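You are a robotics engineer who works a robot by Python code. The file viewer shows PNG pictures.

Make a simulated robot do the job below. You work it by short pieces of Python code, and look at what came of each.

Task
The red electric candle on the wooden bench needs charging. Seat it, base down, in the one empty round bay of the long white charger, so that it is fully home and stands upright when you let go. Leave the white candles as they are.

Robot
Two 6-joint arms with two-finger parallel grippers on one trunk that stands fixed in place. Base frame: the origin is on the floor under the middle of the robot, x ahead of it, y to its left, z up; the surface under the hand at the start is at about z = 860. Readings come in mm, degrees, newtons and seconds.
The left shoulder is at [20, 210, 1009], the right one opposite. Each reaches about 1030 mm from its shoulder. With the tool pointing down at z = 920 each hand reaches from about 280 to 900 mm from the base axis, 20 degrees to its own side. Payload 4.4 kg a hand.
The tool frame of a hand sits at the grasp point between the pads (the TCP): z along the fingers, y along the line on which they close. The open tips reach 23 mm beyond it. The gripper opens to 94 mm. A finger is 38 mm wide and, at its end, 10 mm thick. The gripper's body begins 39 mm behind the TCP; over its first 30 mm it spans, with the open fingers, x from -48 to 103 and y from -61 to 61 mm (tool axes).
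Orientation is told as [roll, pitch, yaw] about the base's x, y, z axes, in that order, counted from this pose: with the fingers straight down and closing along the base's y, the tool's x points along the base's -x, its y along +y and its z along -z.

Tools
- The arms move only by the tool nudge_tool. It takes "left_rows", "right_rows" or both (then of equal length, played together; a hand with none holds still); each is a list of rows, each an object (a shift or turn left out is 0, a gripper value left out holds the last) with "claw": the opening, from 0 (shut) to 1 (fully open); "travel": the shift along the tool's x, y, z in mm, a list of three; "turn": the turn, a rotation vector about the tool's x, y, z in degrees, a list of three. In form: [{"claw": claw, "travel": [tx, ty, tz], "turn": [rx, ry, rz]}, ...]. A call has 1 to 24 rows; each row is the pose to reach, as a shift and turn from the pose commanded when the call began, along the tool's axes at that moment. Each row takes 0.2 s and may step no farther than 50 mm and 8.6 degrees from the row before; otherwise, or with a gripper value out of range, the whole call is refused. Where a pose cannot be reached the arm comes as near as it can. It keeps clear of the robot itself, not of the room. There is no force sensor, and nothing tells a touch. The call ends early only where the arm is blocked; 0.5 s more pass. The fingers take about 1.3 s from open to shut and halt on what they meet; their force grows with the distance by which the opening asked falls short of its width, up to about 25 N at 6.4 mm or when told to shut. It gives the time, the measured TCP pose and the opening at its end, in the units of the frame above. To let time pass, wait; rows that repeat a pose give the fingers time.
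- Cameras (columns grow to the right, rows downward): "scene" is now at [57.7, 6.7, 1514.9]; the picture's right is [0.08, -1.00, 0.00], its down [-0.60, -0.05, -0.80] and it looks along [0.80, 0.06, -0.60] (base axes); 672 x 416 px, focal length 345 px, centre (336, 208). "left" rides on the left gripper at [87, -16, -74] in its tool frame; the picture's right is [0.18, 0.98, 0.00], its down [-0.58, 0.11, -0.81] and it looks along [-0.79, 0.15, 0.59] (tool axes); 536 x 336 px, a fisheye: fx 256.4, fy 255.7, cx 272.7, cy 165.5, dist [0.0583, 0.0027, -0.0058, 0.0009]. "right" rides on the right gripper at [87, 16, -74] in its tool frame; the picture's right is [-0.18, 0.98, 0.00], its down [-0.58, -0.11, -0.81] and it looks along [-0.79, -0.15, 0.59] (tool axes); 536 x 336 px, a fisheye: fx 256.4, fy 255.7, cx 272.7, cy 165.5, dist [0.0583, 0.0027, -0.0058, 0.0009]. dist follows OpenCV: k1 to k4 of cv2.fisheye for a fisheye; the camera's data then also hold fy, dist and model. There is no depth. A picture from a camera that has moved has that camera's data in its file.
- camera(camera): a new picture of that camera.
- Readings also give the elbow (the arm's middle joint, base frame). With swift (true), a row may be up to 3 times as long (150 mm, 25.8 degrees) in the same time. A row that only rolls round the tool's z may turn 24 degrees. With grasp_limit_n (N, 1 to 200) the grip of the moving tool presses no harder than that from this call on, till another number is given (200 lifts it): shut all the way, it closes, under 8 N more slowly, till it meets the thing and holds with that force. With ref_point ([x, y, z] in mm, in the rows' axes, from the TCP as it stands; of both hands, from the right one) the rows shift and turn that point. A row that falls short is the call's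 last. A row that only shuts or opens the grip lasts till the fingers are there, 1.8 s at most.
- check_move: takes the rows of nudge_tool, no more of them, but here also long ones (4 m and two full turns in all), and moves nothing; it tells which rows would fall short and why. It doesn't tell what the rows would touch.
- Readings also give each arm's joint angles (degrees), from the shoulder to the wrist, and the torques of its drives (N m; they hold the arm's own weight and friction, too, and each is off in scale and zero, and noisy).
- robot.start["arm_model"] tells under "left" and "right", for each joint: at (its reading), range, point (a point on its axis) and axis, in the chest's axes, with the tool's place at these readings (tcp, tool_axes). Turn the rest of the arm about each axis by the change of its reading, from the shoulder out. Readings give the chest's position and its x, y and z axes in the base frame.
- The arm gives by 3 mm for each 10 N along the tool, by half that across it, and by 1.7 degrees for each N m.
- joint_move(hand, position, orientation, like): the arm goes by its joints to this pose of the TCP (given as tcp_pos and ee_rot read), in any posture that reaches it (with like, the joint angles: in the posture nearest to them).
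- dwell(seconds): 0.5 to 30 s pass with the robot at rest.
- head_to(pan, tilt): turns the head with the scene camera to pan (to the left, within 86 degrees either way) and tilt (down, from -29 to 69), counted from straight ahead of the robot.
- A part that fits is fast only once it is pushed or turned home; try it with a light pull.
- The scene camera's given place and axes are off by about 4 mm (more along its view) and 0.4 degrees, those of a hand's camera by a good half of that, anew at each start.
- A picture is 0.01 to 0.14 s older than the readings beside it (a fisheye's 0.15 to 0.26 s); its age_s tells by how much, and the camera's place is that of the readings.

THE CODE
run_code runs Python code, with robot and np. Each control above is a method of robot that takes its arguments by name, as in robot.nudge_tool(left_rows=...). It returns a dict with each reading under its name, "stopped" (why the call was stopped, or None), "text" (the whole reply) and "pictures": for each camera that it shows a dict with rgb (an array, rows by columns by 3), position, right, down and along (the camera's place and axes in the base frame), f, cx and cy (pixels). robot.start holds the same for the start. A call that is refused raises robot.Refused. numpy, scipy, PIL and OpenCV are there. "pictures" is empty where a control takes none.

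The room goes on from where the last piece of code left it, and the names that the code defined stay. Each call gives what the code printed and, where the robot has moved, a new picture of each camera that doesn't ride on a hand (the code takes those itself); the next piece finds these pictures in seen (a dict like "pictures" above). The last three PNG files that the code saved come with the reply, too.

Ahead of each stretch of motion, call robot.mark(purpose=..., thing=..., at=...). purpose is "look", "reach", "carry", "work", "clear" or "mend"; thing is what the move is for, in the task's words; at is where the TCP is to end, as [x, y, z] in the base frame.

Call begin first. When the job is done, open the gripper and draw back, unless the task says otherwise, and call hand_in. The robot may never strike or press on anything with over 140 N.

Request:
begin()

```text
The code runs in /workdir/runs/start0.
t: 0.0
left_tcp_pos: [543.5, 229.3, 1196.5]
left_ee_rot: [0.1, 0.0, 0.0]
left_grip_width: 94.1
left_joint angles: [-18.7, 15.5, 0.0, 98.4, -19.7, 73.7, 25.5]
left_joint torques: [-7.13, -17.45, -0.4, -7.08, -1.02, 0.38, 0.15]
left_elbow: [177.2, 309.3, 1439.7]
right_tcp_pos: [681.3, -260.7, 1141.7]
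right_ee_rot: [-0.1, 0.0, 0.0]
right_grip_width: 94.1
right_joint angles: [-10.7, 33.0, 0.0, 76.3, -20.4, 75.4, 16.7]
right_joint torques: [-12.09, -29.04, 1.53, -10.07, -1.17, 0.37, -0.06]
right_elbow: [305.3, -284.6, 1372.8]
chest position: [-0.2, -0.0, 1008.3]
chest axes: [[1.0, 0.0, 0.0], [0.0, 1.0, 0.0], [0.0, 0.0, 1.0]]
head pan, tilt: [4.4, 36.9]
at 0 s; pictures: scene
```

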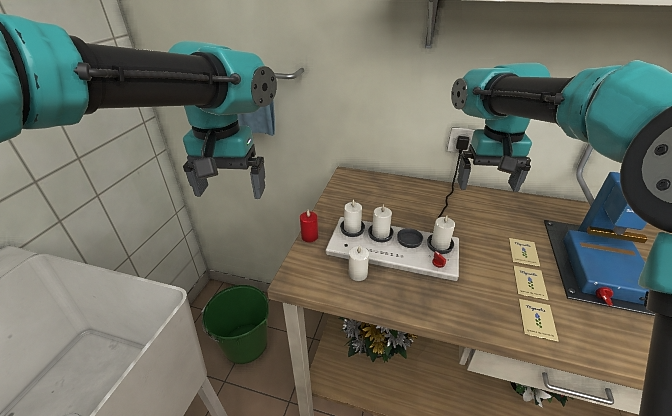

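```python
from PIL import Image
import cv2
print(robot.start.keys())
print(robot.start['arm_model'])
P={}
for c in ['scene','left','right']:
    r=robot.camera(camera=c)
    p=r['pictures'][c]; P[c]=p
    print(c,{k:v for k,v in p.items() if k!='rgb'})
im=Image.fromarray(P['scene']['rgb']).crop((270,170,490,310)).resize((1320,840),Image.BICUBIC); im.save('s.png')
for c in ['left','right']:
    Image.fromarray(P[c]['rgb']).resize((1072,672),Image.BICUBIC).save(c+'.png')
```

```text
dict_keys(['stopped', 'text', 't', 'left_tcp_pos', 'left_ee_rot', 'left_grip_width', 'left_joint angles', 'left_joint torques', 'left_elbow', 'right_tcp_pos', 'right_ee_rot', 'right_grip_width', 'right_joint angles', 'right_joint torques', 'right_elbow', 'chest position', 'chest axes', 'head pan, tilt', 'pictures', 'arm_model'])
{'left': {'at': [-18.68, 15.51, 0.0, 98.38, -19.75, 73.69, 25.52], 'range': [[-129.0, 129.0], [-84.0, 118.0], [0.0, 0.0], [2.0, 147.0], [-164.0, 164.0], [-115.0, 115.0], [-172.0, 172.0]], 'point': [[20.0, 148.4, -167.7], [20.0, 209.6, 0.0], [55.5, 244.7, 131.1], [175.9, 310.8, 431.0], [294.3, 269.6, 434.9], [542.9, 229.1, 364.3], [542.9, 229.0, 294.3]], 'axis': [[0.0, 0.3429, 0.9394], [0.3203, 0.8899, -0.3248], [0.0, 0.0, 0.0], [0.3203, 0.8899, -0.3248], [-0.8662, 0.414, 0.28], [0.4311, 0.9023, -0.0005], [-0.0006, 0.0009, 1.0]], 'slides': [False, False, False, False, False, False, False], 'tcp': [543.0, 228.9, 187.3], 'tool_axes': [[-1.0, 0.0003, -0.0006], [0.0003, 1.0, -0.0009], [0.0006, -0.0009, -1.0]]}, 'right': {'at': [-10.69, 33.04, 0.0, 76.31, -20.37, 75.44, 16.69], 'range': [[-129.0, 129.0], [-84.0, 118.0], [0.0, 0.0], [2.0, 147.0], [-164.0, 164.0], [-115.0, 115.0], [-172.0, 172.0]], 'point': [[20.0, -148.4, -167.7], [20.0, -209.6, 0.0], [95.2, -236.6, 115.3], [304.3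, -286.0, 365.6], [427.6, -263.9, 373.0], [681.4, -261.5, 309.7], [681.4, -261.5, 239.7]], 'axis': [[0.0, 0.3429, -0.9394], [-0.1854, 0.9231, 0.337], [0.0, 0.0, 0.0], [-0.1854, 0.9231, 0.337], [0.9271, 0.278, -0.2514], [-0.2872, 0.9579, 0.0001], [0.0001, 0.0001, -1.0]], 'slides': [False, False, False, False, False, False, False], 'tcp': [681.4, -261.5, 132.7], 'tool_axes': [[-1.0, 0.0001, -0.0001], [0.0001, 1.0, 0.0001], [0.0001, 0.0001, -1.0]]}}
scene {'position': array([  57.7,    6.7, 1514.9]), 'right': array([ 0.0767, -0.9971,  0.    ]), 'down': array([-0.5983, -0.046 , -0.8   ]), 'along': array([ 0.7976,  0.0614, -0.6   ]), 'f': 345.2, 'cx': 336.0, 'cy': 208.0, 'age_s': 0.052}
left {'position': array([ 455.3,  212.1, 1269.6]), 'right': array([-0.1828,  0.9832, -0.0025]), 'down': array([0.5809, 0.11  , 0.8066]), 'along': array([ 0.7932,  0.146 , -0.5912]), 'f': 256.4, 'cx': 272.7, 'cy': 165.5, 'fy': 255.7, 'dist': array([ 0.0583,  0.0027, -0.0058,  0.0009]), 'model': 'fisheye', 'age_s': 0.203}
right {'position': array([ 595. , -245.2, 1215.3]), 'right': array([1.850e-01, 9.827e-01, 4.000e-04]), 'down': array([ 0.5829, -0.1101,  0.805 ]), 'along': array([ 0.7912, -0.1486, -0.5932]), 'f': 256.4, 'cx': 272.7, 'cy': 165.5, 'fy': 255.7, 'dist': array([ 0.0583,  0.0027, -0.0058,  0.0009]), 'model': 'fisheye', 'age_s': 0.227}
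at 0 s; pictures: s.png, left.png, right.png
```

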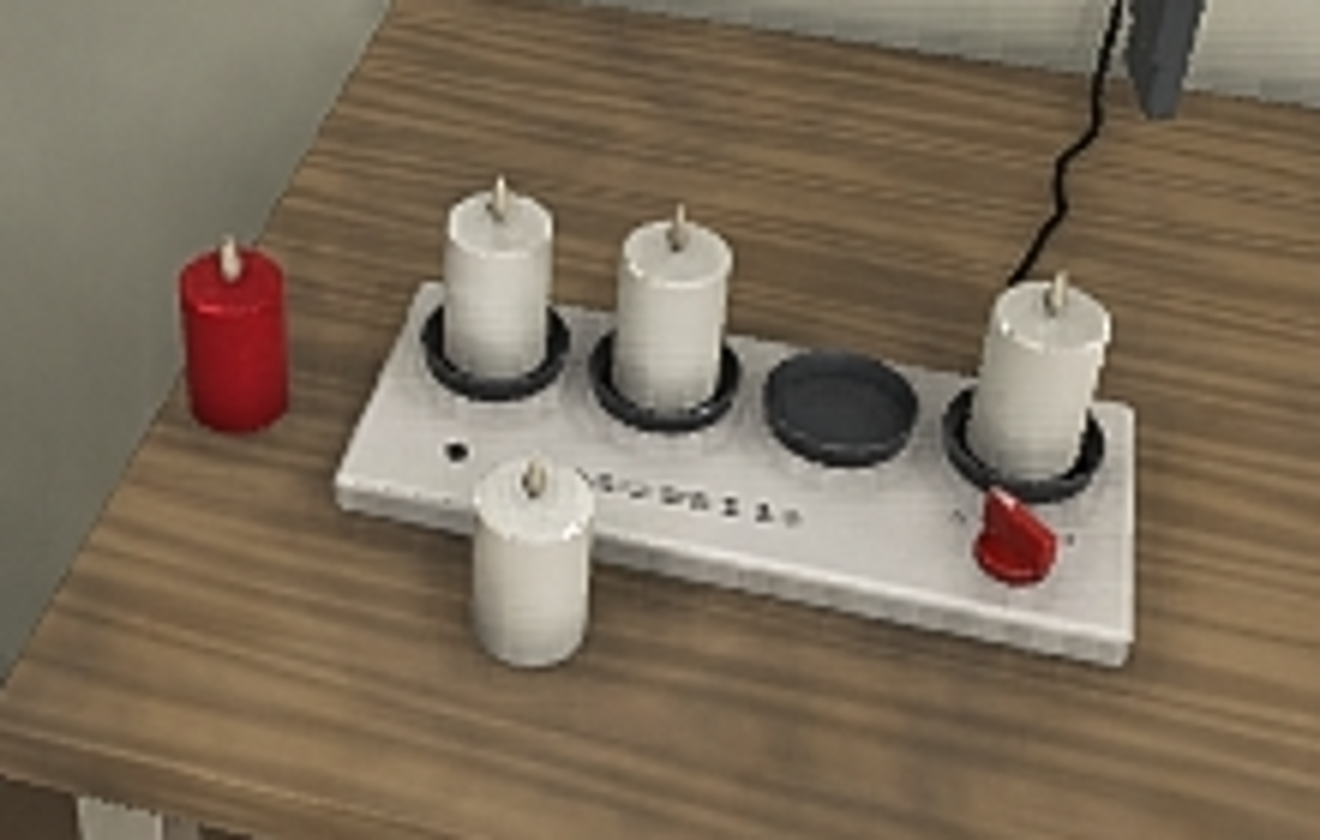

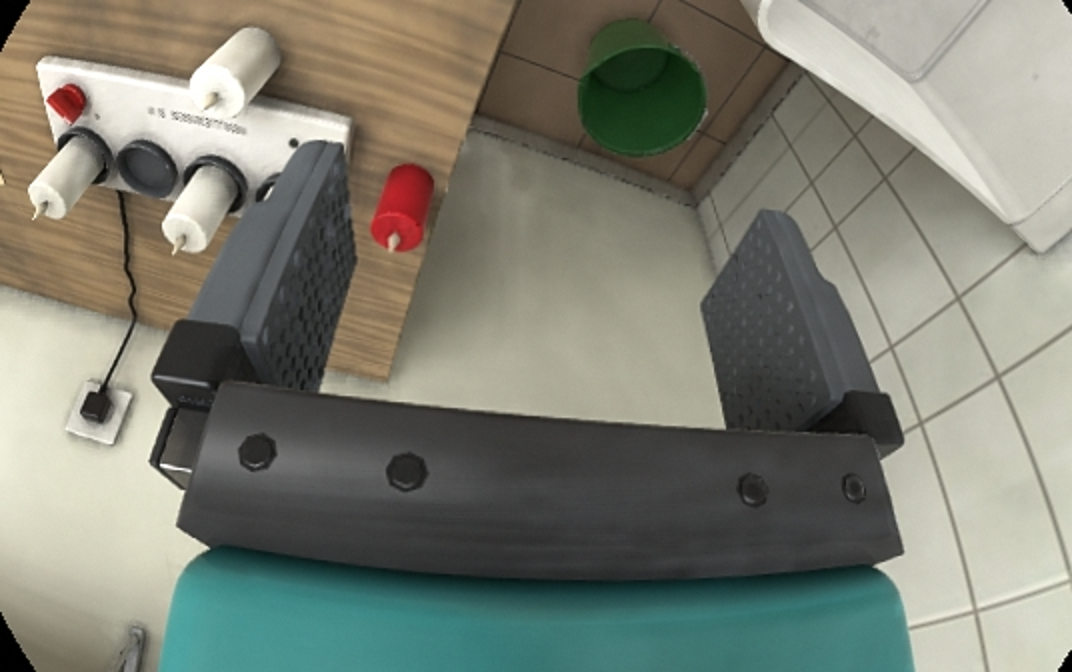

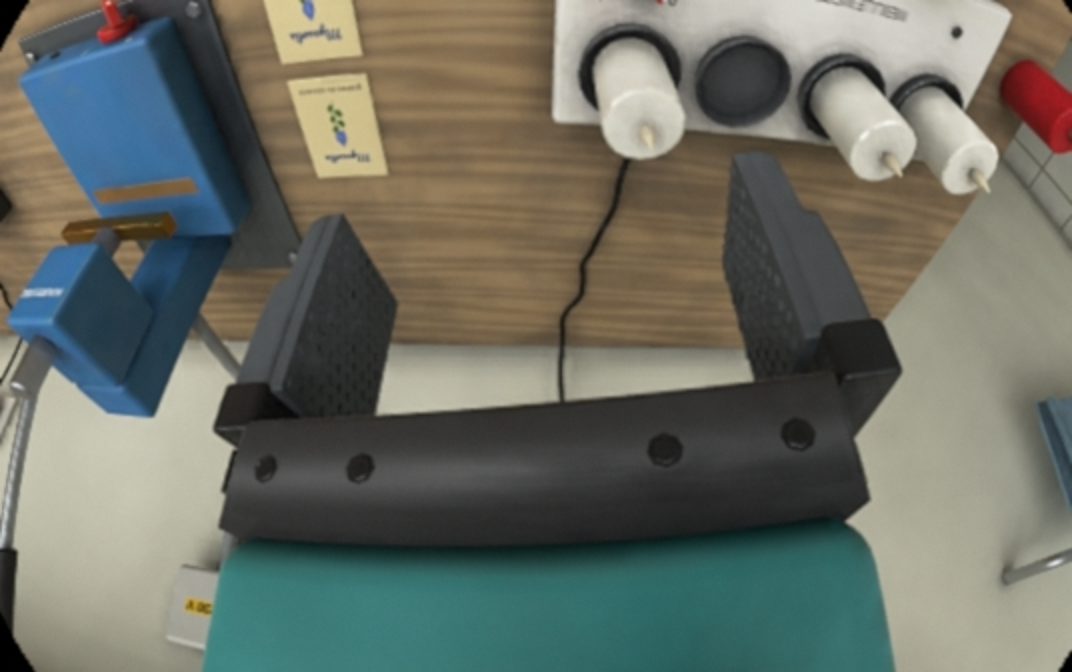

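```python
def ray(p,u,v):
    x=(u-p['cx'])/p['f']; y=(v-p['cy'])/p.get('fy',p['f'])
    if 'dist' in p:
        td=np.hypot(x,y); th=td; k=p['dist']
        for i in range(30):
            th=td/(1+k[0]*th**2+k[1]*th**4+k[2]*th**6+k[3]*th**8)
        d=np.array([x/td*np.sin(th),y/td*np.sin(th),np.cos(th)])
    else: d=np.array([x,y,1.]); d/=np.linalg.norm(d)
    return p['right']*d[0]+p['down']*d[1]+p['along']*d[2]
def proj(p,X):
    X=np.atleast_2d(X)-p['position']
    a=X@p['right'];b=X@p['down'];c=X@p['along']
    if 'dist' in p:
        r=np.hypot(a,b); th=np.arctan2(r,c);k=p['dist']
        td=th*(1+k[0]*th**2+k[1]*th**4+k[2]*th**6+k[3]*th**8)
        return np.stack([p['cx']+p['f']*td*a/r,p['cy']+p['fy']*td*b/r],1)
    return np.stack([p['cx']+p['f']*a/c,p['cy']+p['f']*b/c],1)
def onz(p,u,v,z):
    d=ray(p,u,v); return p['position']+d*(z-p['position'][2])/d[2]
def tri(obs):
    A=np.zeros((3,3));b=np.zeros(3)
    for p,u,v in obs:
        d=ray(p,u,v);d/=np.linalg.norm(d);M=np.eye(3)-np.outer(d,d);A+=M;b+=M@p['position']
    X=np.linalg.solve(A,b)
    return X.round(1),[ (proj(p,X)[0]-[u,v]).round(1) for p,u,v in obs]
def crop(p,box,s,name,pts=None):
    from PIL import ImageDraw
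    im=Image.fromarray(p['rgb']).crop(box).resize(((box[2]-box[0])*s,(box[3]-box[1])*s),Image.BICUBIC)
    if pts is not None:
        d=ImageDraw.Draw(im)
        for u,v in proj(p,pts):
            x=(u+.5-box[0])*s;y=(v+.5-box[1])*s
            d.ellipse((x-1.2,y-1.2,x+1.2,y+1.2),fill=(0,255,0))
    im.save(name)
crop(P['left'],(0,0,240,140),6,'left.png')
crop(P['right'],(266,0,536,120),5,'right.png')
```

```text
at 0 s; pictures: left.png, right.png
```

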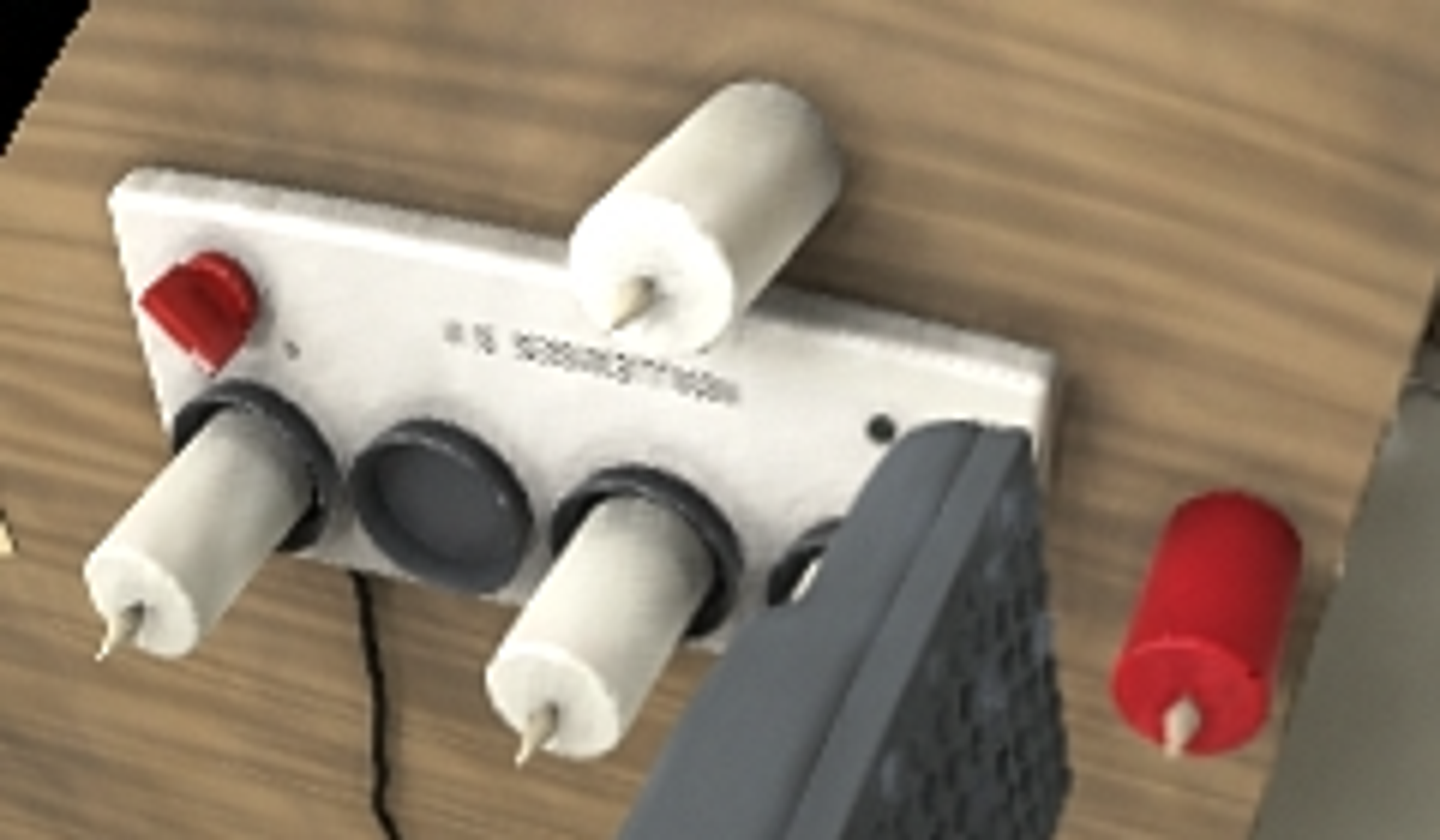

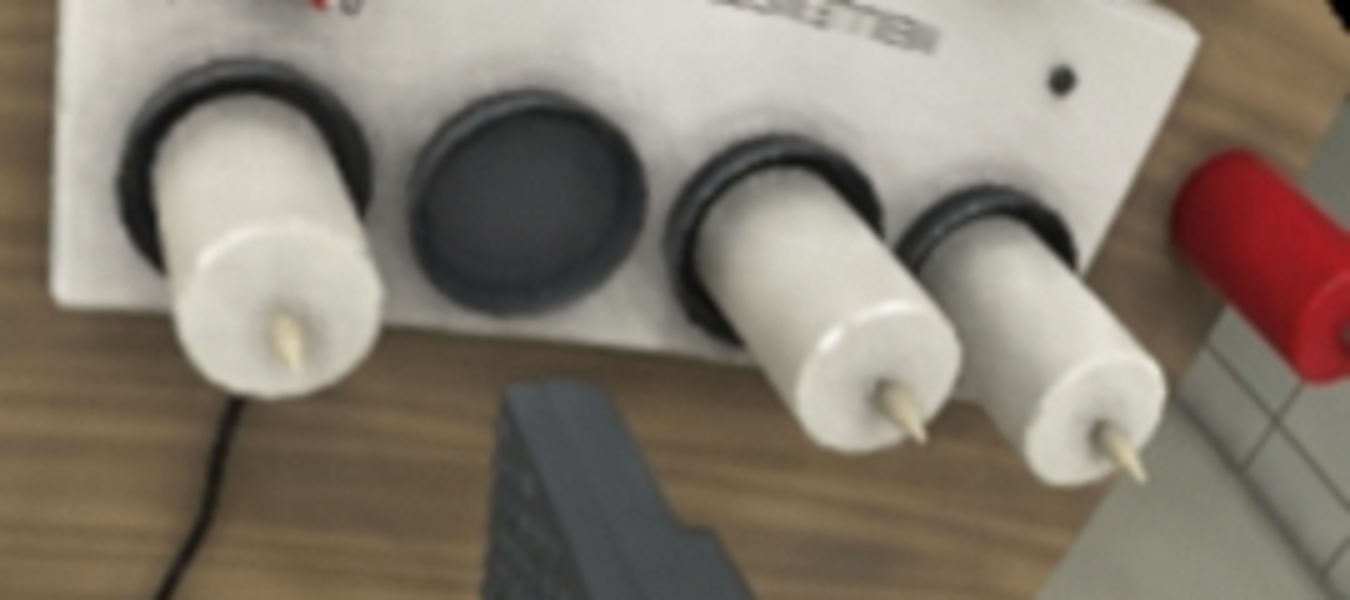

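```python
S=lambda x,y:(P['scene'],270+x/6-.5,170+y/6-.5)
L=lambda x,y:(P['left'],x/6-.5,y/6-.5)
R=lambda x,y:(P['right'],266+x/5-.5,y/5-.5)
F={'led':[S(456,451),L(881,428),R(1061,79)],
'tip4':[S(1062,272),L(98,659),R(297,375)],
'tip2':[S(681,204),L(518,765),R(924,442)],
'tip1':[S(501,176),R(1144,482)],
'top4':[S(1050,314),L(139,600),R(279,311)],
'top2':[S(677,254),L(552,700),R(879,376)],
'top1':[S(500,224),R(1095,419)],
'tipred':[S(229,236),L(1172,757)],
'topred':[S(233,278),L(1190,694)],
'tipfree':[S(536,452),L(612,328)],
'topfree':[S(533,498),L(650,275)],
'bay':[S(842,403),L(441,508),R(529,203)],
'cornerFL':[S(337,478),L(1050,380),R(1198,38)],
'cornerFR':[S(1130,640),L(110,200)],
'cornerBR':[S(1133,406),R(54,303)],
}
for k,o in F.items(): print(k,tri(o), tri(o[1:])[0] if len(o)==3 else '')
```

```text
led (array([731. ,  29.9, 885.3]), [array([1.2, 0.9]), array([1. , 1.8]), array([ 1.2, -0.7])]) [730.5  27.7 884. ]
tip4 (array([ 746.7, -217.3,  991.2]), [array([1.7, 0.1]), array([0.9, 1. ]), array([ 2.1, -1.9])]) [ 746.8 -219.9  990.9]
tip2 (array([782.6, -62.9, 988.9]), [array([1.5, 0.7]), array([1.2, 1.1]), array([ 1.8, -0.2])]) [782.  -65.6 988.3]
tip1 (array([805.1,  18.8, 984.2]), [array([0.1, 0.4]), array([0.3, 0.8])]) 
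top4 (array([ 746. , -217. ,  967.1]), [array([1.7, 0.9]), array([0.7, 1.9]), array([ 2.5, -1.6])]) [ 746.1 -220.2  965.2]
top2 (array([781.2, -63.1, 963. ]), [array([1.5, 0.7]), array([1.1, 1.2]), array([ 1.7, -0.5])]) [780.7 -65.7 962.3]
top1 (array([804.5,  18.3, 957.9]), [array([0.1, 0.5]), array([0.5, 1. ])]) 
tipred (array([772. , 136.5, 969.4]), [array([-0.1,  0.3]), array([-0.2,  0.5])]) 
topred (array([771.4, 136.4, 945.4]), [array([-0.4,  0.7]), array([-0.6,  1. ])]) 
tipfree (array([ 6.447e+02, -2.000e-01,  9.684e+02]), [array([-0.3,  0.6]), array([-0.6,  1. ])]) 
topfree (array([642.2,  -0. , 946.7]), [array([-0.3,  0.5]), array([-0.5,  0.7])]) 
bay (array([ 763.8, -140. ,  895.9]), [array([0.9, 1. ]), array([0.4, 1.6]), array([ 1.2, -0.7])]) [ 763.6 -141.7  893.8]
cornerFL (array([714.7,  82.8, 879.7]), [array([0.7, 1.2]), array([0.4, 2.6]), array([ 0.7, -1.2])]) [714.2  81.8 877.7]
cornerFR (array([ 639.5, -240. ,  890.3]), [array([-0.1,  0.1]), array([-0.1,  0.2])]) 
cornerBR (array([ 786.2, -273.8,  885.4]), [array([0.7, 0.4]), array([1.4, 0.6])])
at 0 s; pictures: none, as the robot has not moved
```

```python
from scipy.optimize import least_squares
from scipy.spatial.transform import Rotation as Rot
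for c in P: P[c]['name']=c
def adj(p,o):
    B=np.stack([p['right'],p['down'],p['along']],1)
    q=dict(p); q['position']=p['position']+B@o[:3]
    B2=B@Rot.from_rotvec(np.radians(o[3:6])).as_matrix()
    q['right'],q['down'],q['along']=B2.T
    return q
def BA(F,extra=None):
    keys=list(F); cams=['scene','left','right']
    x0=np.concatenate([np.zeros(18)]+[tri(F[k])[0] for k in keys])
    def un(x): return {c:x[6*i:6*i+6] for i,c in enumerate(cams)},{k:x[18+3*i:21+3*i] for i,k in enumerate(keys)}
    def res(x):
        O,X=un(x); r=[]
        r+=list(O['scene']/np.array([3,3,5,.3,.3,.3]))
        for c in cams[1:]: r+=list(O[c]/np.array([1.8,1.8,2.5,.2,.2,.2]))
        for k in keys:
            for p,u,v in F[k]:
                r+=list((proj(adj(p,O[p['name']]),X[k])[0]-[u,v])/.5)
        if extra: r+=extra(X)
        return np.array(r)
    s=least_squares(res,x0); O,X=un(s.x); print('cost',s.cost)
    return O,X
def extra(X):
    r=[]
    for a in ['1','2','4','red','free']:
        r+=list((X['tip'+a][:2]-X['top'+a][:2])/.7)
    r+=[(X['top1'][2]-X['top2'][2])/.5,(X['top4'][2]-X['top2'][2])/.5,(X['cornerFL'][2]-X['cornerFR'][2])/1.5,(X['cornerBR'][2]-X['cornerFR'][2])/1.5]
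    return r
O,X=BA(F,extra)
for k in O: print(k,O[k].round(2))
for k in X: print(k,X[k].round(1))
def circ(c,z,r,n=28):
    t=np.linspace(0,2*np.pi,n,endpoint=False); return np.stack([c[0]+r*np.cos(t),c[1]+r*np.sin(t),z+0*t],1)
pts=np.vstack([circ(X['topred'],X['topred'][2],22.5),circ(X['topred'],862,22.5),circ(X['bay'],X['bay'][2],33),circ(X['top2'],X['top2'][2],22.5),circ(X['topfree'],X['topfree'][2],22.5),circ(X['topfree'],862,22.5)])
crop(adj(P['left'],O['left']),(0,0,240,140),6,'left.png',pts)
crop(adj(P['right'],O['right']),(266,0,536,120),5,'right.png',pts)
crop(adj(P['scene'],O['scene']),(270,170,490,310),6,'s.png',pts)
```

```text
cost 13.185899249978473
scene [ 0.93  0.39 -4.08 -0.17  0.05  0.08]
left [-0.19  0.51  4.07 -0.11  0.14  0.09]
right [-0.09 -0.4  -3.11 -0.01  0.08 -0.08]
led [730.4  31.  884.1]
tip4 [ 749.8 -218.3  986.8]
tip2 [782.3 -61.9 987.4]
tip1 [798.8  16.4 987.1]
top4 [ 749.7 -218.4  960.9]
top2 [782.  -62.  960.7]
top1 [798.6  16.4 960.6]
tipred [783.6 136.7 958.9]
topred [783.6 136.7 933.1]
tipfree [651.3  -2.5 959.2]
topfree [650.9  -2.8 935.2]
bay [ 765.  -139.4  892. ]
cornerFL [713.8  84.3 879. ]
cornerFR [ 646.8 -247.1  879.1]
cornerBR [ 786.7 -275.7  879.7]
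at 0 s; pictures: left.png, right.png, s.png
```

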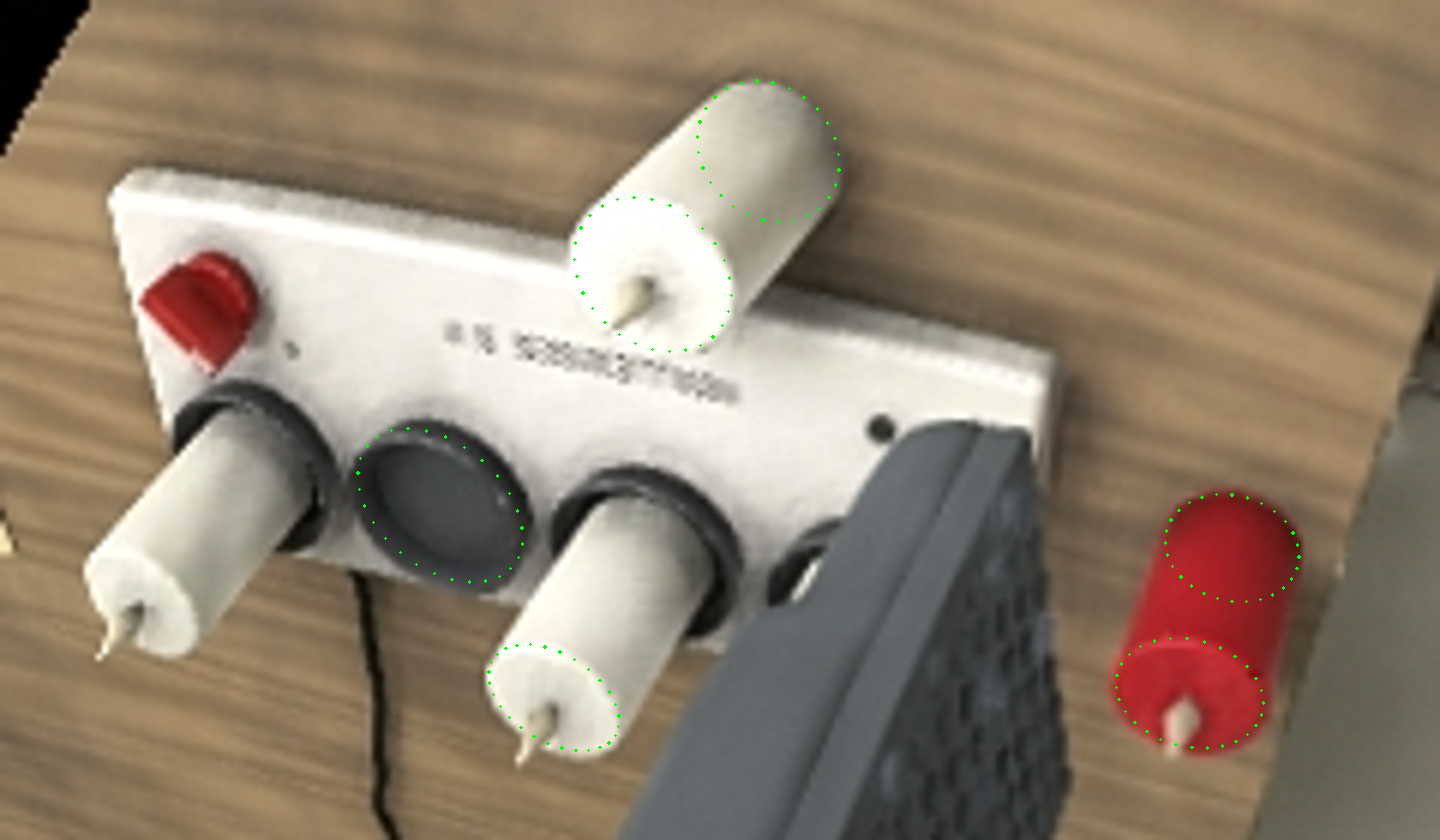

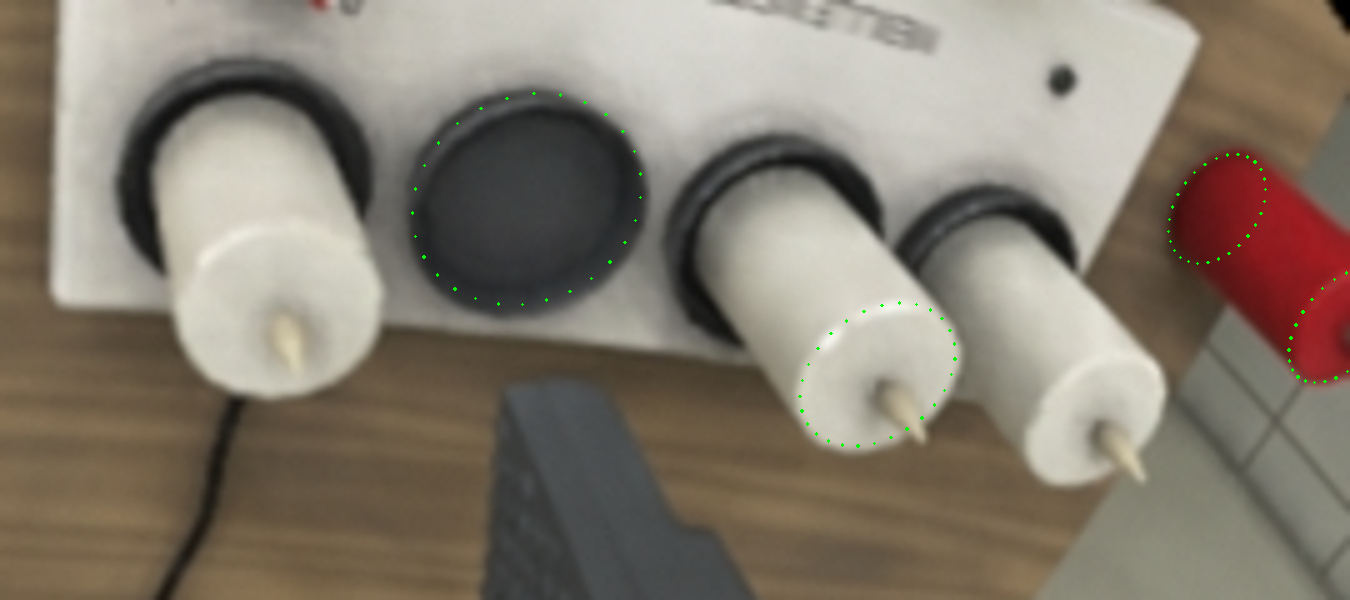

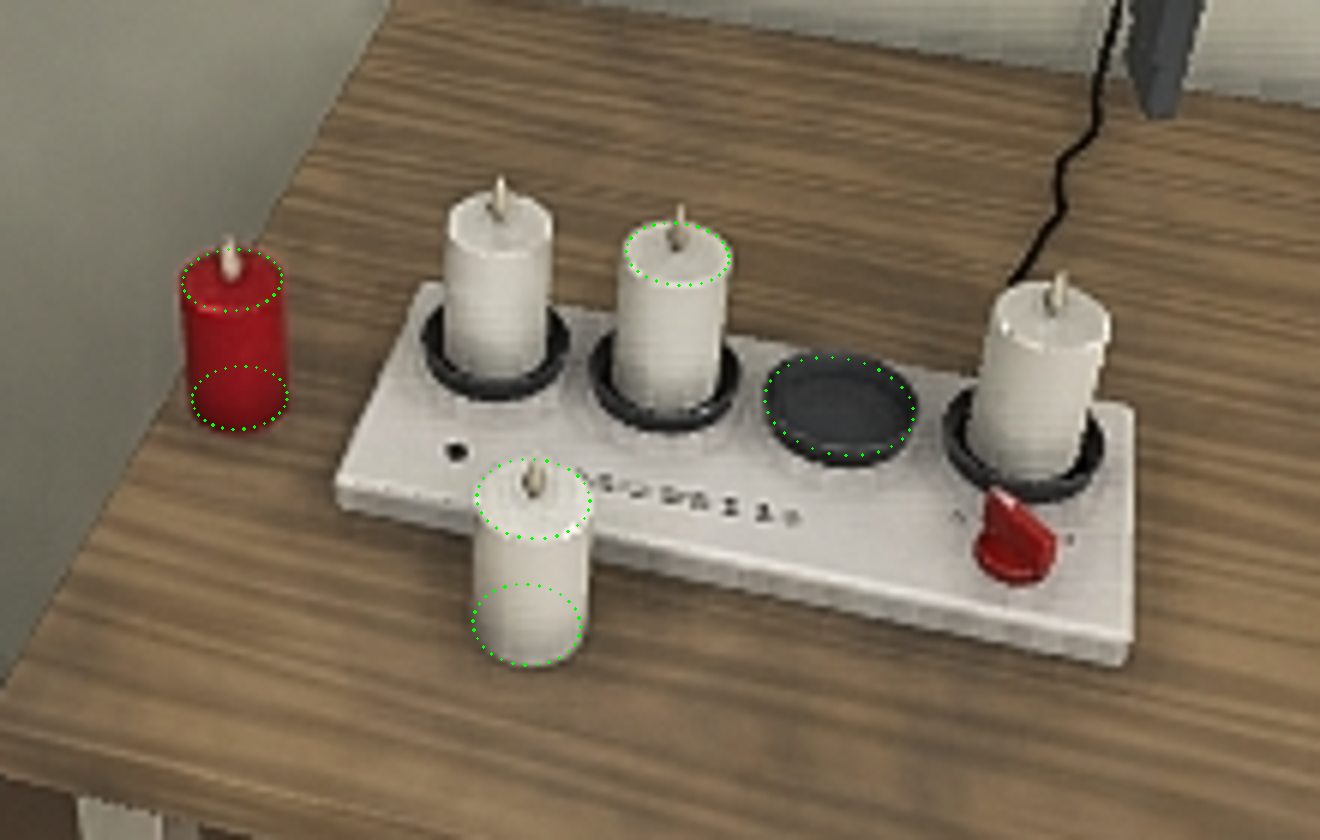

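```python
R0=np.diag([-1.,1,-1])
def Rof(rpy): return Rot.from_euler('xyz',rpy,degrees=True).as_matrix()@R0
cmd={'p':np.array(robot.start['right_tcp_pos'],float),'R':Rof(robot.start['right_ee_rot'])}
def mkrows(poses):
    rows=[]
    for p,rpy,claw in poses:
        r={'travel':[float(a) for a in cmd['R'].T@(np.array(p)-cmd['p'])],'turn':[float(a) for a in np.degrees(Rot.from_matrix(cmd['R'].T@Rof(rpy)).as_rotvec())]}
        if claw is not None: r['claw']=float(claw)
        rows.append(r)
    return rows
def go(poses,**kw):
    r=robot.nudge_tool(right_rows=mkrows(poses),**kw)
    cmd['p']=np.array(poses[-1][0],float); cmd['R']=Rof(poses[-1][1])
    print({k:r[k] for k in ['stopped','t','right_tcp_pos','right_ee_rot','right_grip_width','right_joint torques']})
    return r
def bez(C,n):
    from math import comb
    C=np.array(C,float); m=len(C)-1
    t=np.linspace(0,1,400); B=sum(comb(m,i)*((1-t)**(m-i)*t**i)[:,None]*C[i] for i in range(m+1))
    s=np.r_[0,np.cumsum(np.linalg.norm(np.diff(B,axis=0),axis=1))]
    u=np.arange(1,n+1)/n; e=.35*u+.65*(3*u**2-2*u**3)
    return [np.array([np.interp(a*s[-1],s,B[:,j]) for j in range(3)]) for a in e],e
YAW=-11.8
pts,e=bez([cmd['p'],[730,-80,1130],[783.6,136.7,1130],[783.6,136.7,1005]],14)
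path1=[(p,[0,0,YAW*a],1-.15*a) for p,a in zip(pts,e)]
print(np.array(pts).round(0)); print(np.linalg.norm(np.diff(pts,axis=0),axis=1).max())
print(robot.check_move(right_rows=mkrows(path1+[([783.6,136.7,928],[0,0,YAW],None),([783.6,136.7,1100],[0,0,YAW],None),([765,-140,1100],[0,0,YAW],None),([765,-140,950],[0,0,YAW],None)]))['text'])
```

```text
[[ 685. -245. 1141.]
 [ 692. -222. 1139.]
 [ 700. -192. 1138.]
 [ 709. -158. 1135.]
 [ 719. -119. 1133.]
 [ 729.  -78. 1129.]
 [ 740.  -35. 1123.]
 [ 751.    6. 1116.]
 [ 761.   46. 1105.]
 [ 770.   82. 1089.]
 [ 777.  111. 1068.]
 [ 782.  128. 1044.]
 [ 783.  135. 1021.]
 [ 784.  137. 1005.]]
43.98715928643201
right hand would fall short: row 11, 12, 13, 14, 16, 17 (row 11: the arm is stretched; short by 23.0 mm and 1.0 degrees; another posture of the arm reaches the last pose)
at 0 s; pictures: scene
```

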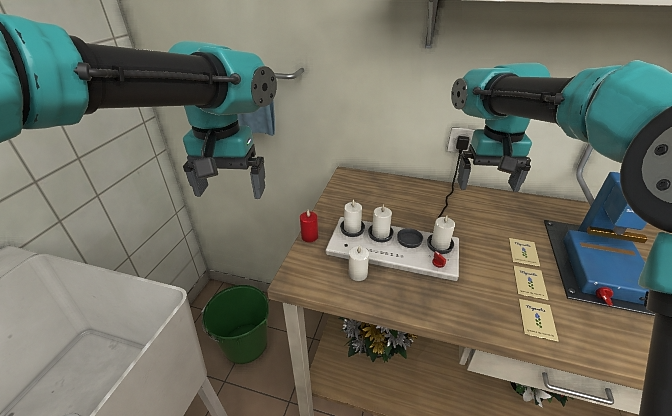

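```python
PIT=-13
RG=Rof([0,PIT,YAW]); print(RG.round(3))
G=np.array([783.6,136.7,927]); pre=G-RG[:,2]*70
pts,e=bez([cmd['p'],[715,-80,1125],pre-RG[:,2]*120,pre],14)
path1=[(p,[0,PIT*a,YAW*a],1-.1*a) for p,a in zip(pts,e)]
print(np.array(pts).round(0)); print(np.linalg.norm(np.diff(pts,axis=0),axis=1).max())
o=[0,PIT,YAW]
print(robot.check_move(right_rows=mkrows(path1+[(G,o,None),([783.6,136.7,1020],o,None),([780,90,1085],o,None),([765,-140,1085],o,None),([765,-140,950],o,None)]))['text'])
```

```text
[[-0.954  0.204  0.22 ]
 [ 0.199  0.979 -0.046]
 [-0.225  0.    -0.974]]
[[ 684. -245. 1140.]
 [ 688. -221. 1138.]
 [ 694. -191. 1135.]
 [ 700. -156. 1132.]
 [ 706. -117. 1128.]
 [ 713.  -75. 1122.]
 [ 720.  -32. 1115.]
 [ 728.   10. 1106.]
 [ 735.   51. 1094.]
 [ 743.   86. 1077.]
 [ 751.  115. 1057.]
 [ 759.  132. 1033.]
 [ 764.  139. 1011.]
 [ 768.  140.  995.]]
44.00133159709044
every row is in reach
at 0 s; pictures: scene
```

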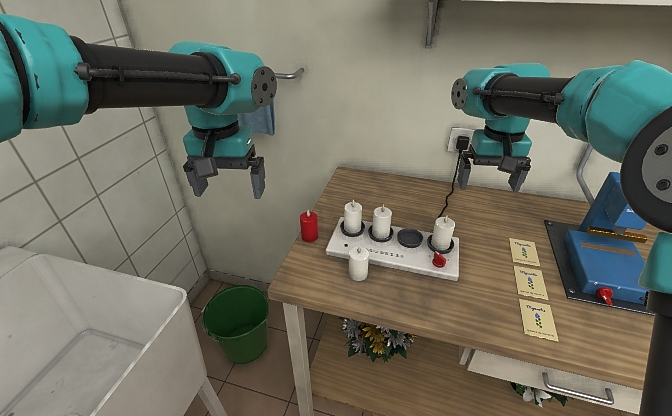

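```python
robot.mark(purpose='reach',thing='red electric candle',at=[float(a) for a in G])
r=go(path1)
def snap():
    Q={}
    for c in ['scene','left','right']:
        Q[c]=robot.camera(camera=c)['pictures'][c]; Q[c]['name']=c
    return Q
import time; time.sleep(.3)
P2=snap()
pts=np.vstack([circ(X['topred'],X['topred'][2],23.5),circ(X['topred'],858,23.5),X['tipred'],X['tip1'],X['tip2'],X['led']])
crop(adj(P2['right'],O['right']),(0,0,536,336),2,'right.png',pts)
crop(P2['left'],(0,0,536,336),2,'left.png')
crop(adj(P2['right'],O['right']),(160,0,400,140),6,'s.png',pts)
```

```text
{'stopped': None, 't': 3.3, 'right_tcp_pos': [767.3, 139.8, 995.2], 'right_ee_rot': [-0.1, -12.8, -11.5], 'right_grip_width': 84.4, 'right_joint torques': [-13.96, -38.78, 1.31, -10.18, -1.28, 0.14, -0.07]}
at 3 s; pictures: scene, right.png, left.png, s.png
```

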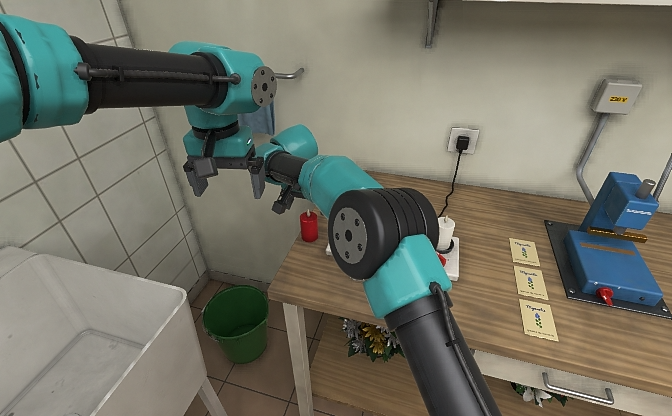

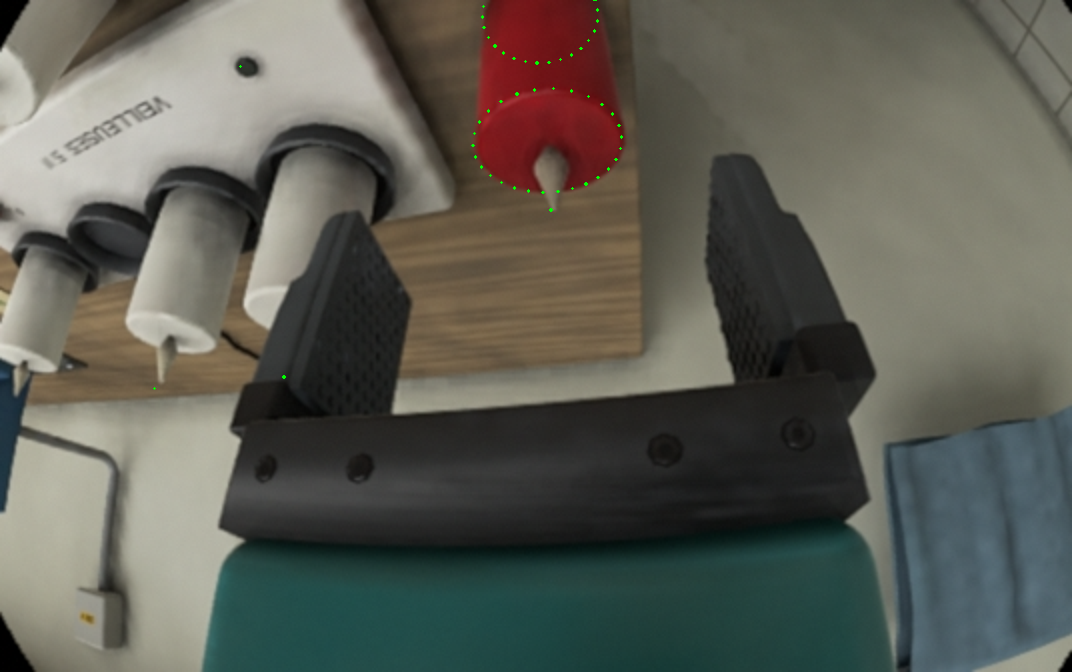

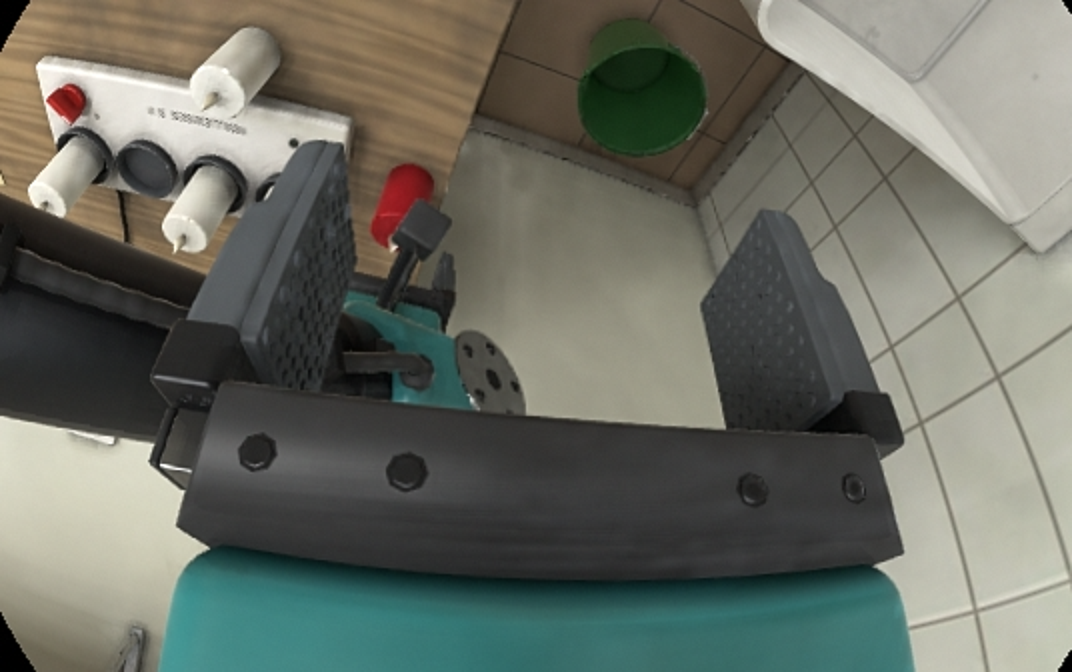

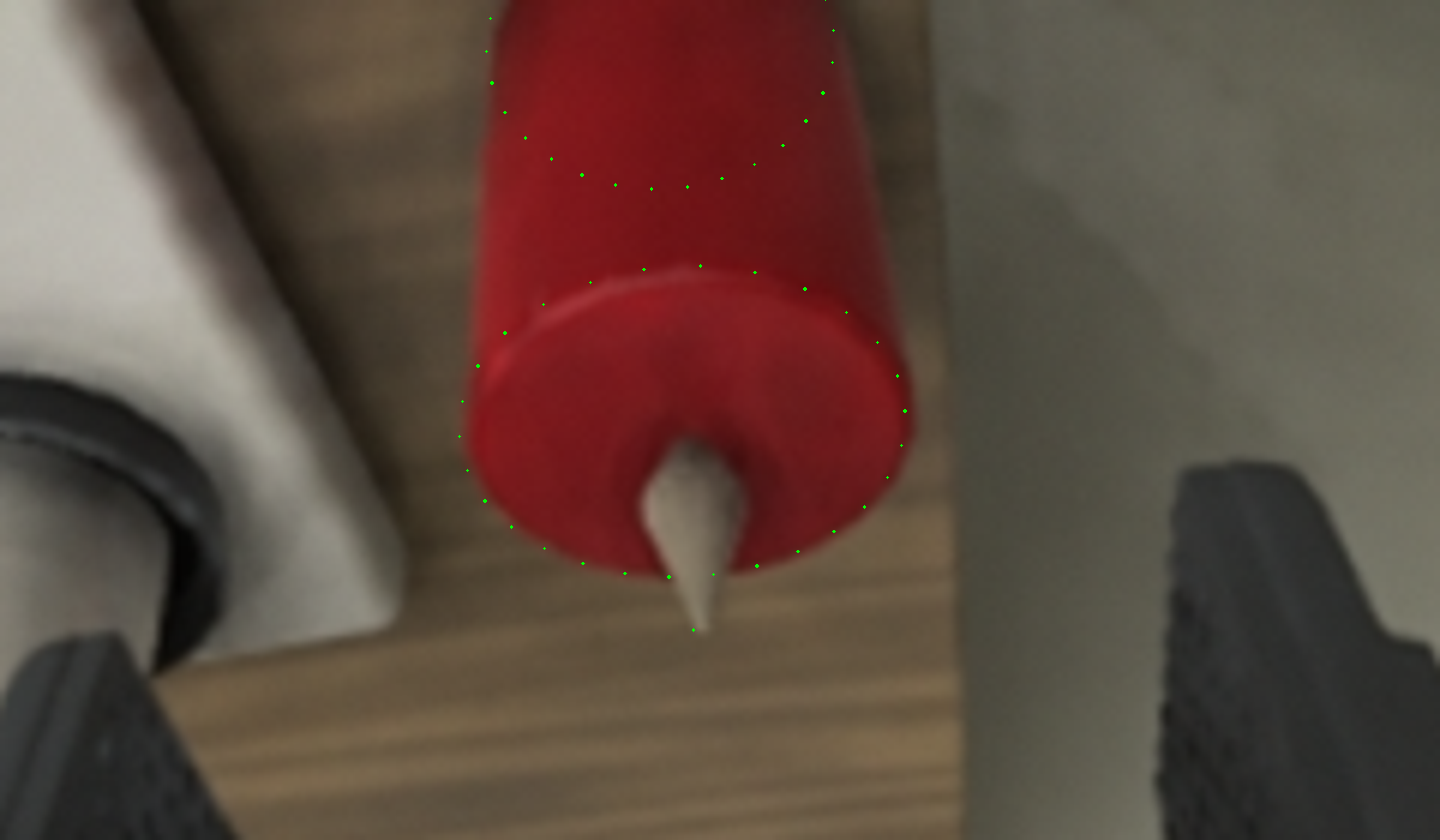

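```python
R2=lambda x,y:(P2['right'],x/2-.5,y/2-.5)
R2z=lambda x,y:(P2['right'],160+x/6-.5,y/6-.5)
F['tipred'].append(R2z(703,634)); F['topred'].append(R2z(690,432)); F['led'].append(R2(246,67)); F['tip2'].append(R2(162,384)); F['tip4'].append(R2(17,397))
O,X=BA(F,extra)
for k in O: print(k,O[k].round(2))
for k in X: print(k,X[k].round(1))
p=adj(P2['right'],O['right'])
rim=[(468,430),(500,515),(580,563),(670,577),(760,565),(840,530),(895,470),(913,410),(880,340),(805,288),(700,266),(590,285),(510,335)]
for z in [931,933,935,937]:
    W=np.array([onz(p,160+x/6-.5,y/6-.5,z)[:2] for x,y in rim])
    s=least_squares(lambda a:np.linalg.norm(W-a[:2],axis=1)-a[2],[783,137,23]);print(z,s.x.round(1),s.fun.std().round(2))
```

```text
cost 15.838454376922703
scene [ 0.77  0.22 -5.7  -0.17  0.07  0.1 ]
left [-0.32  0.56  5.   -0.11  0.14  0.09]
right [-0.54  0.01 -3.78 -0.11 -0.11 -0.09]
led [731.6  30.5 883.2]
tip4 [ 751.2 -219.4  985.8]
tip2 [784.2 -62.2 985.8]
tip1 [800.5  16.3 986.3]
top4 [ 751.  -219.5  959.7]
top2 [783.7 -62.4 959.6]
top1 [800.4  16.2 959.5]
tipred [782.9 136.8 960.4]
topred [782.9 136.8 933.6]
tipfree [652.3  -2.8 958.3]
topfree [651.9  -3.1 934.3]
bay [ 766.6 -140.3  890.5]
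cornerFL [715.2  84.1 877.7]
cornerFR [ 648.1 -248.3  877.6]
cornerBR [ 788.2 -277.5  878.2]
931 [786.1 135.3  24.1] 0.21
933 [784.2 136.   23.7] 0.21
935 [782.2 136.7  23.3] 0.2
937 [780.3 137.4  22.9] 0.2
at 3 s; pictures: none, as the robot has not moved
```

```python
G=np.array([783.3,136.5,926.5]); o=[0,PIT,YAW]
robot.mark(purpose='reach',thing='red electric candle',at=[float(a) for a in G])
pts,e=bez([cmd['p'],G],6)
r=go([(p,o,.9-.15*a) for p,a in zip(pts,e)]+[(G,o,0)])
time.sleep(.3)
P3=snap()
pts=np.vstack([circ(X['topred'],X['topred'][2],23.5),circ(X['topred'],858,23.5),X['tipred']])
crop(adj(P3['right'],O['right']),(0,0,536,336),2,'right.png',pts)
crop(adj(P3['left'],O['left']),(100,40,300,200),5,'left.png',pts)
crop(adj(P3['scene'],O['scene']),(250,150,380,270),7,'s.png',pts)
```

```text
{'stopped': None, 't': 6.0, 'right_tcp_pos': [782.8, 136.3, 927.1], 'right_ee_rot': [-0.1, -12.9, -11.8], 'right_grip_width': 0.1, 'right_joint torques': [-14.21, -40.61, 1.19, -10.54, -1.3, 0.2, -0.12]}
at 6 s; pictures: scene, right.png, left.png, s.png
```

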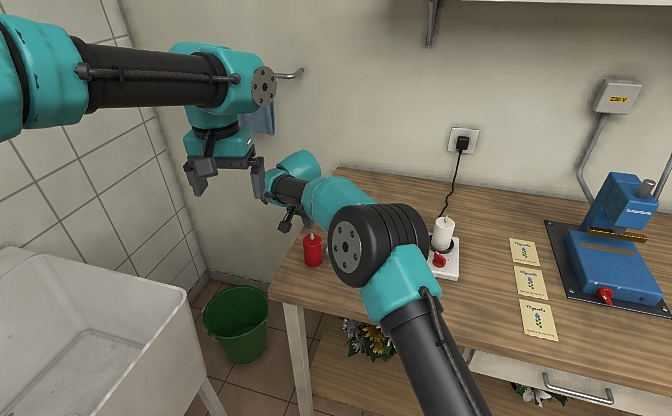

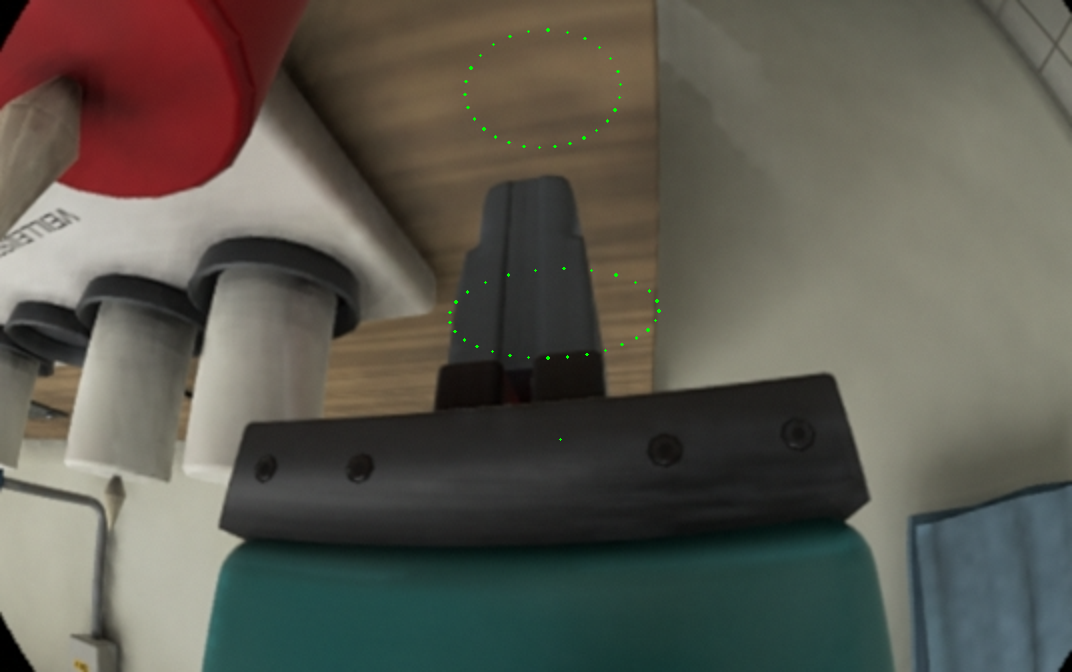

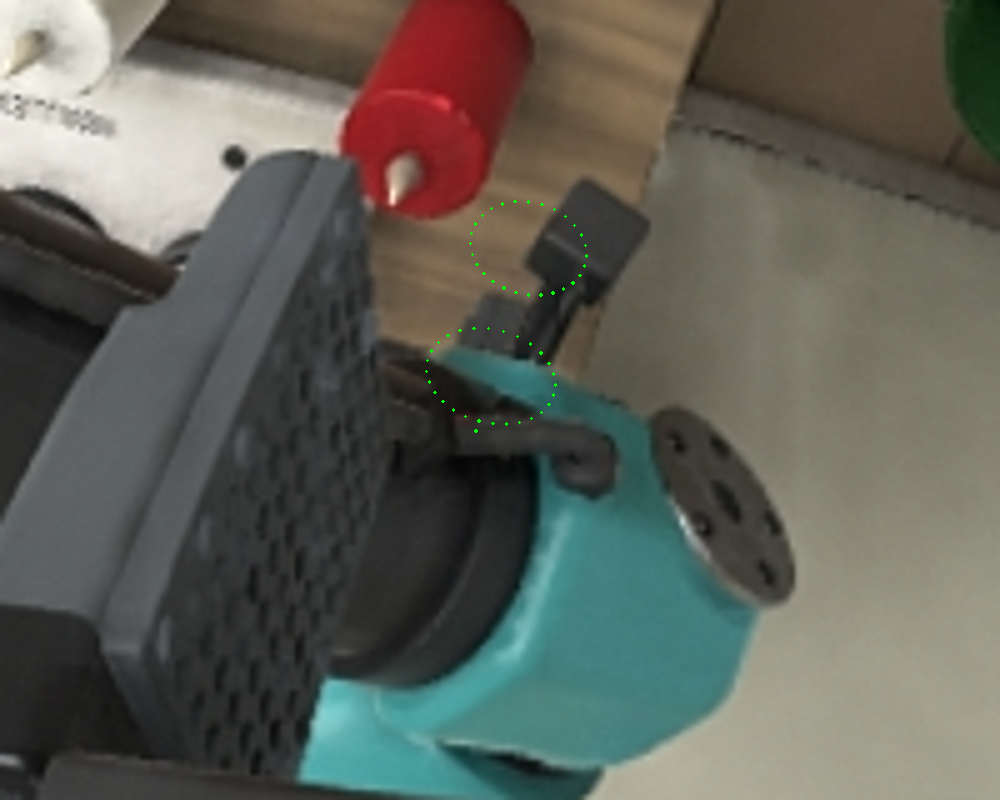

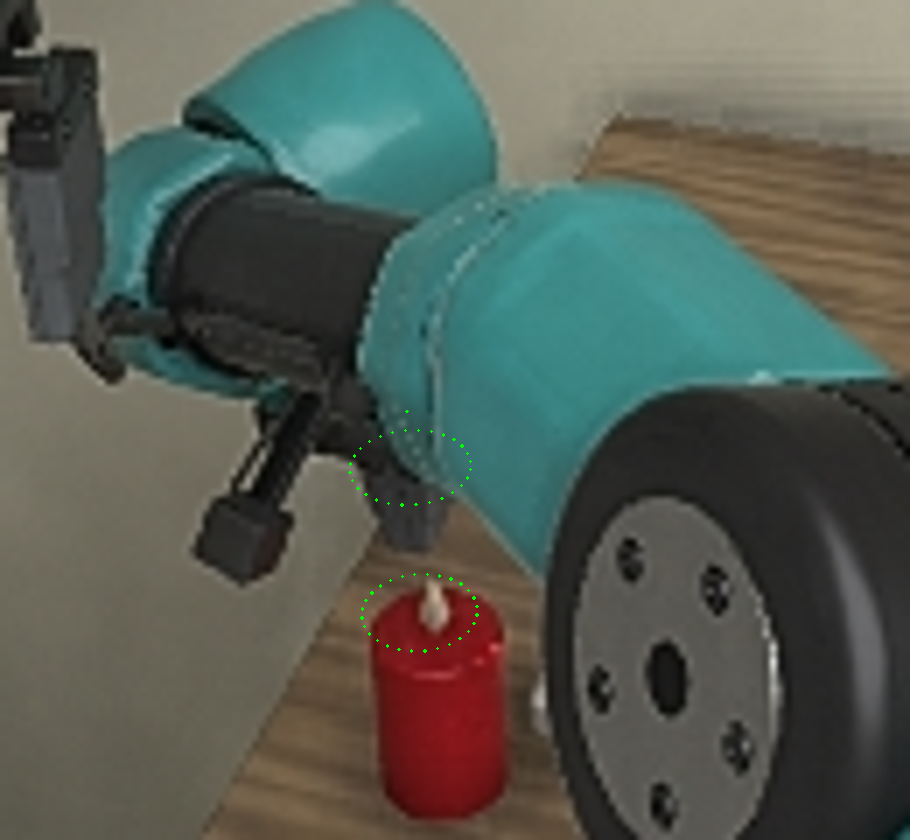

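```python
time.sleep(1)
P4=snap()
for c in P4: print(c,np.abs(P4[c]['rgb'].astype(int)-P3[c]['rgb']).mean())
crop(P4['right'],(0,0,268,168),5,'right.png')
crop(P4['left'],(0,0,240,140),6,'left.png')
crop(P4['scene'],(280,215,350,285),12,'s.png')
print(robot.camera(camera='right')['text'])
```

```text
scene 0.8000944368131868
left 3.5266080312722106
right 3.6336861081497274
taken
at 6 s; pictures: right.png, left.png, s.png
```

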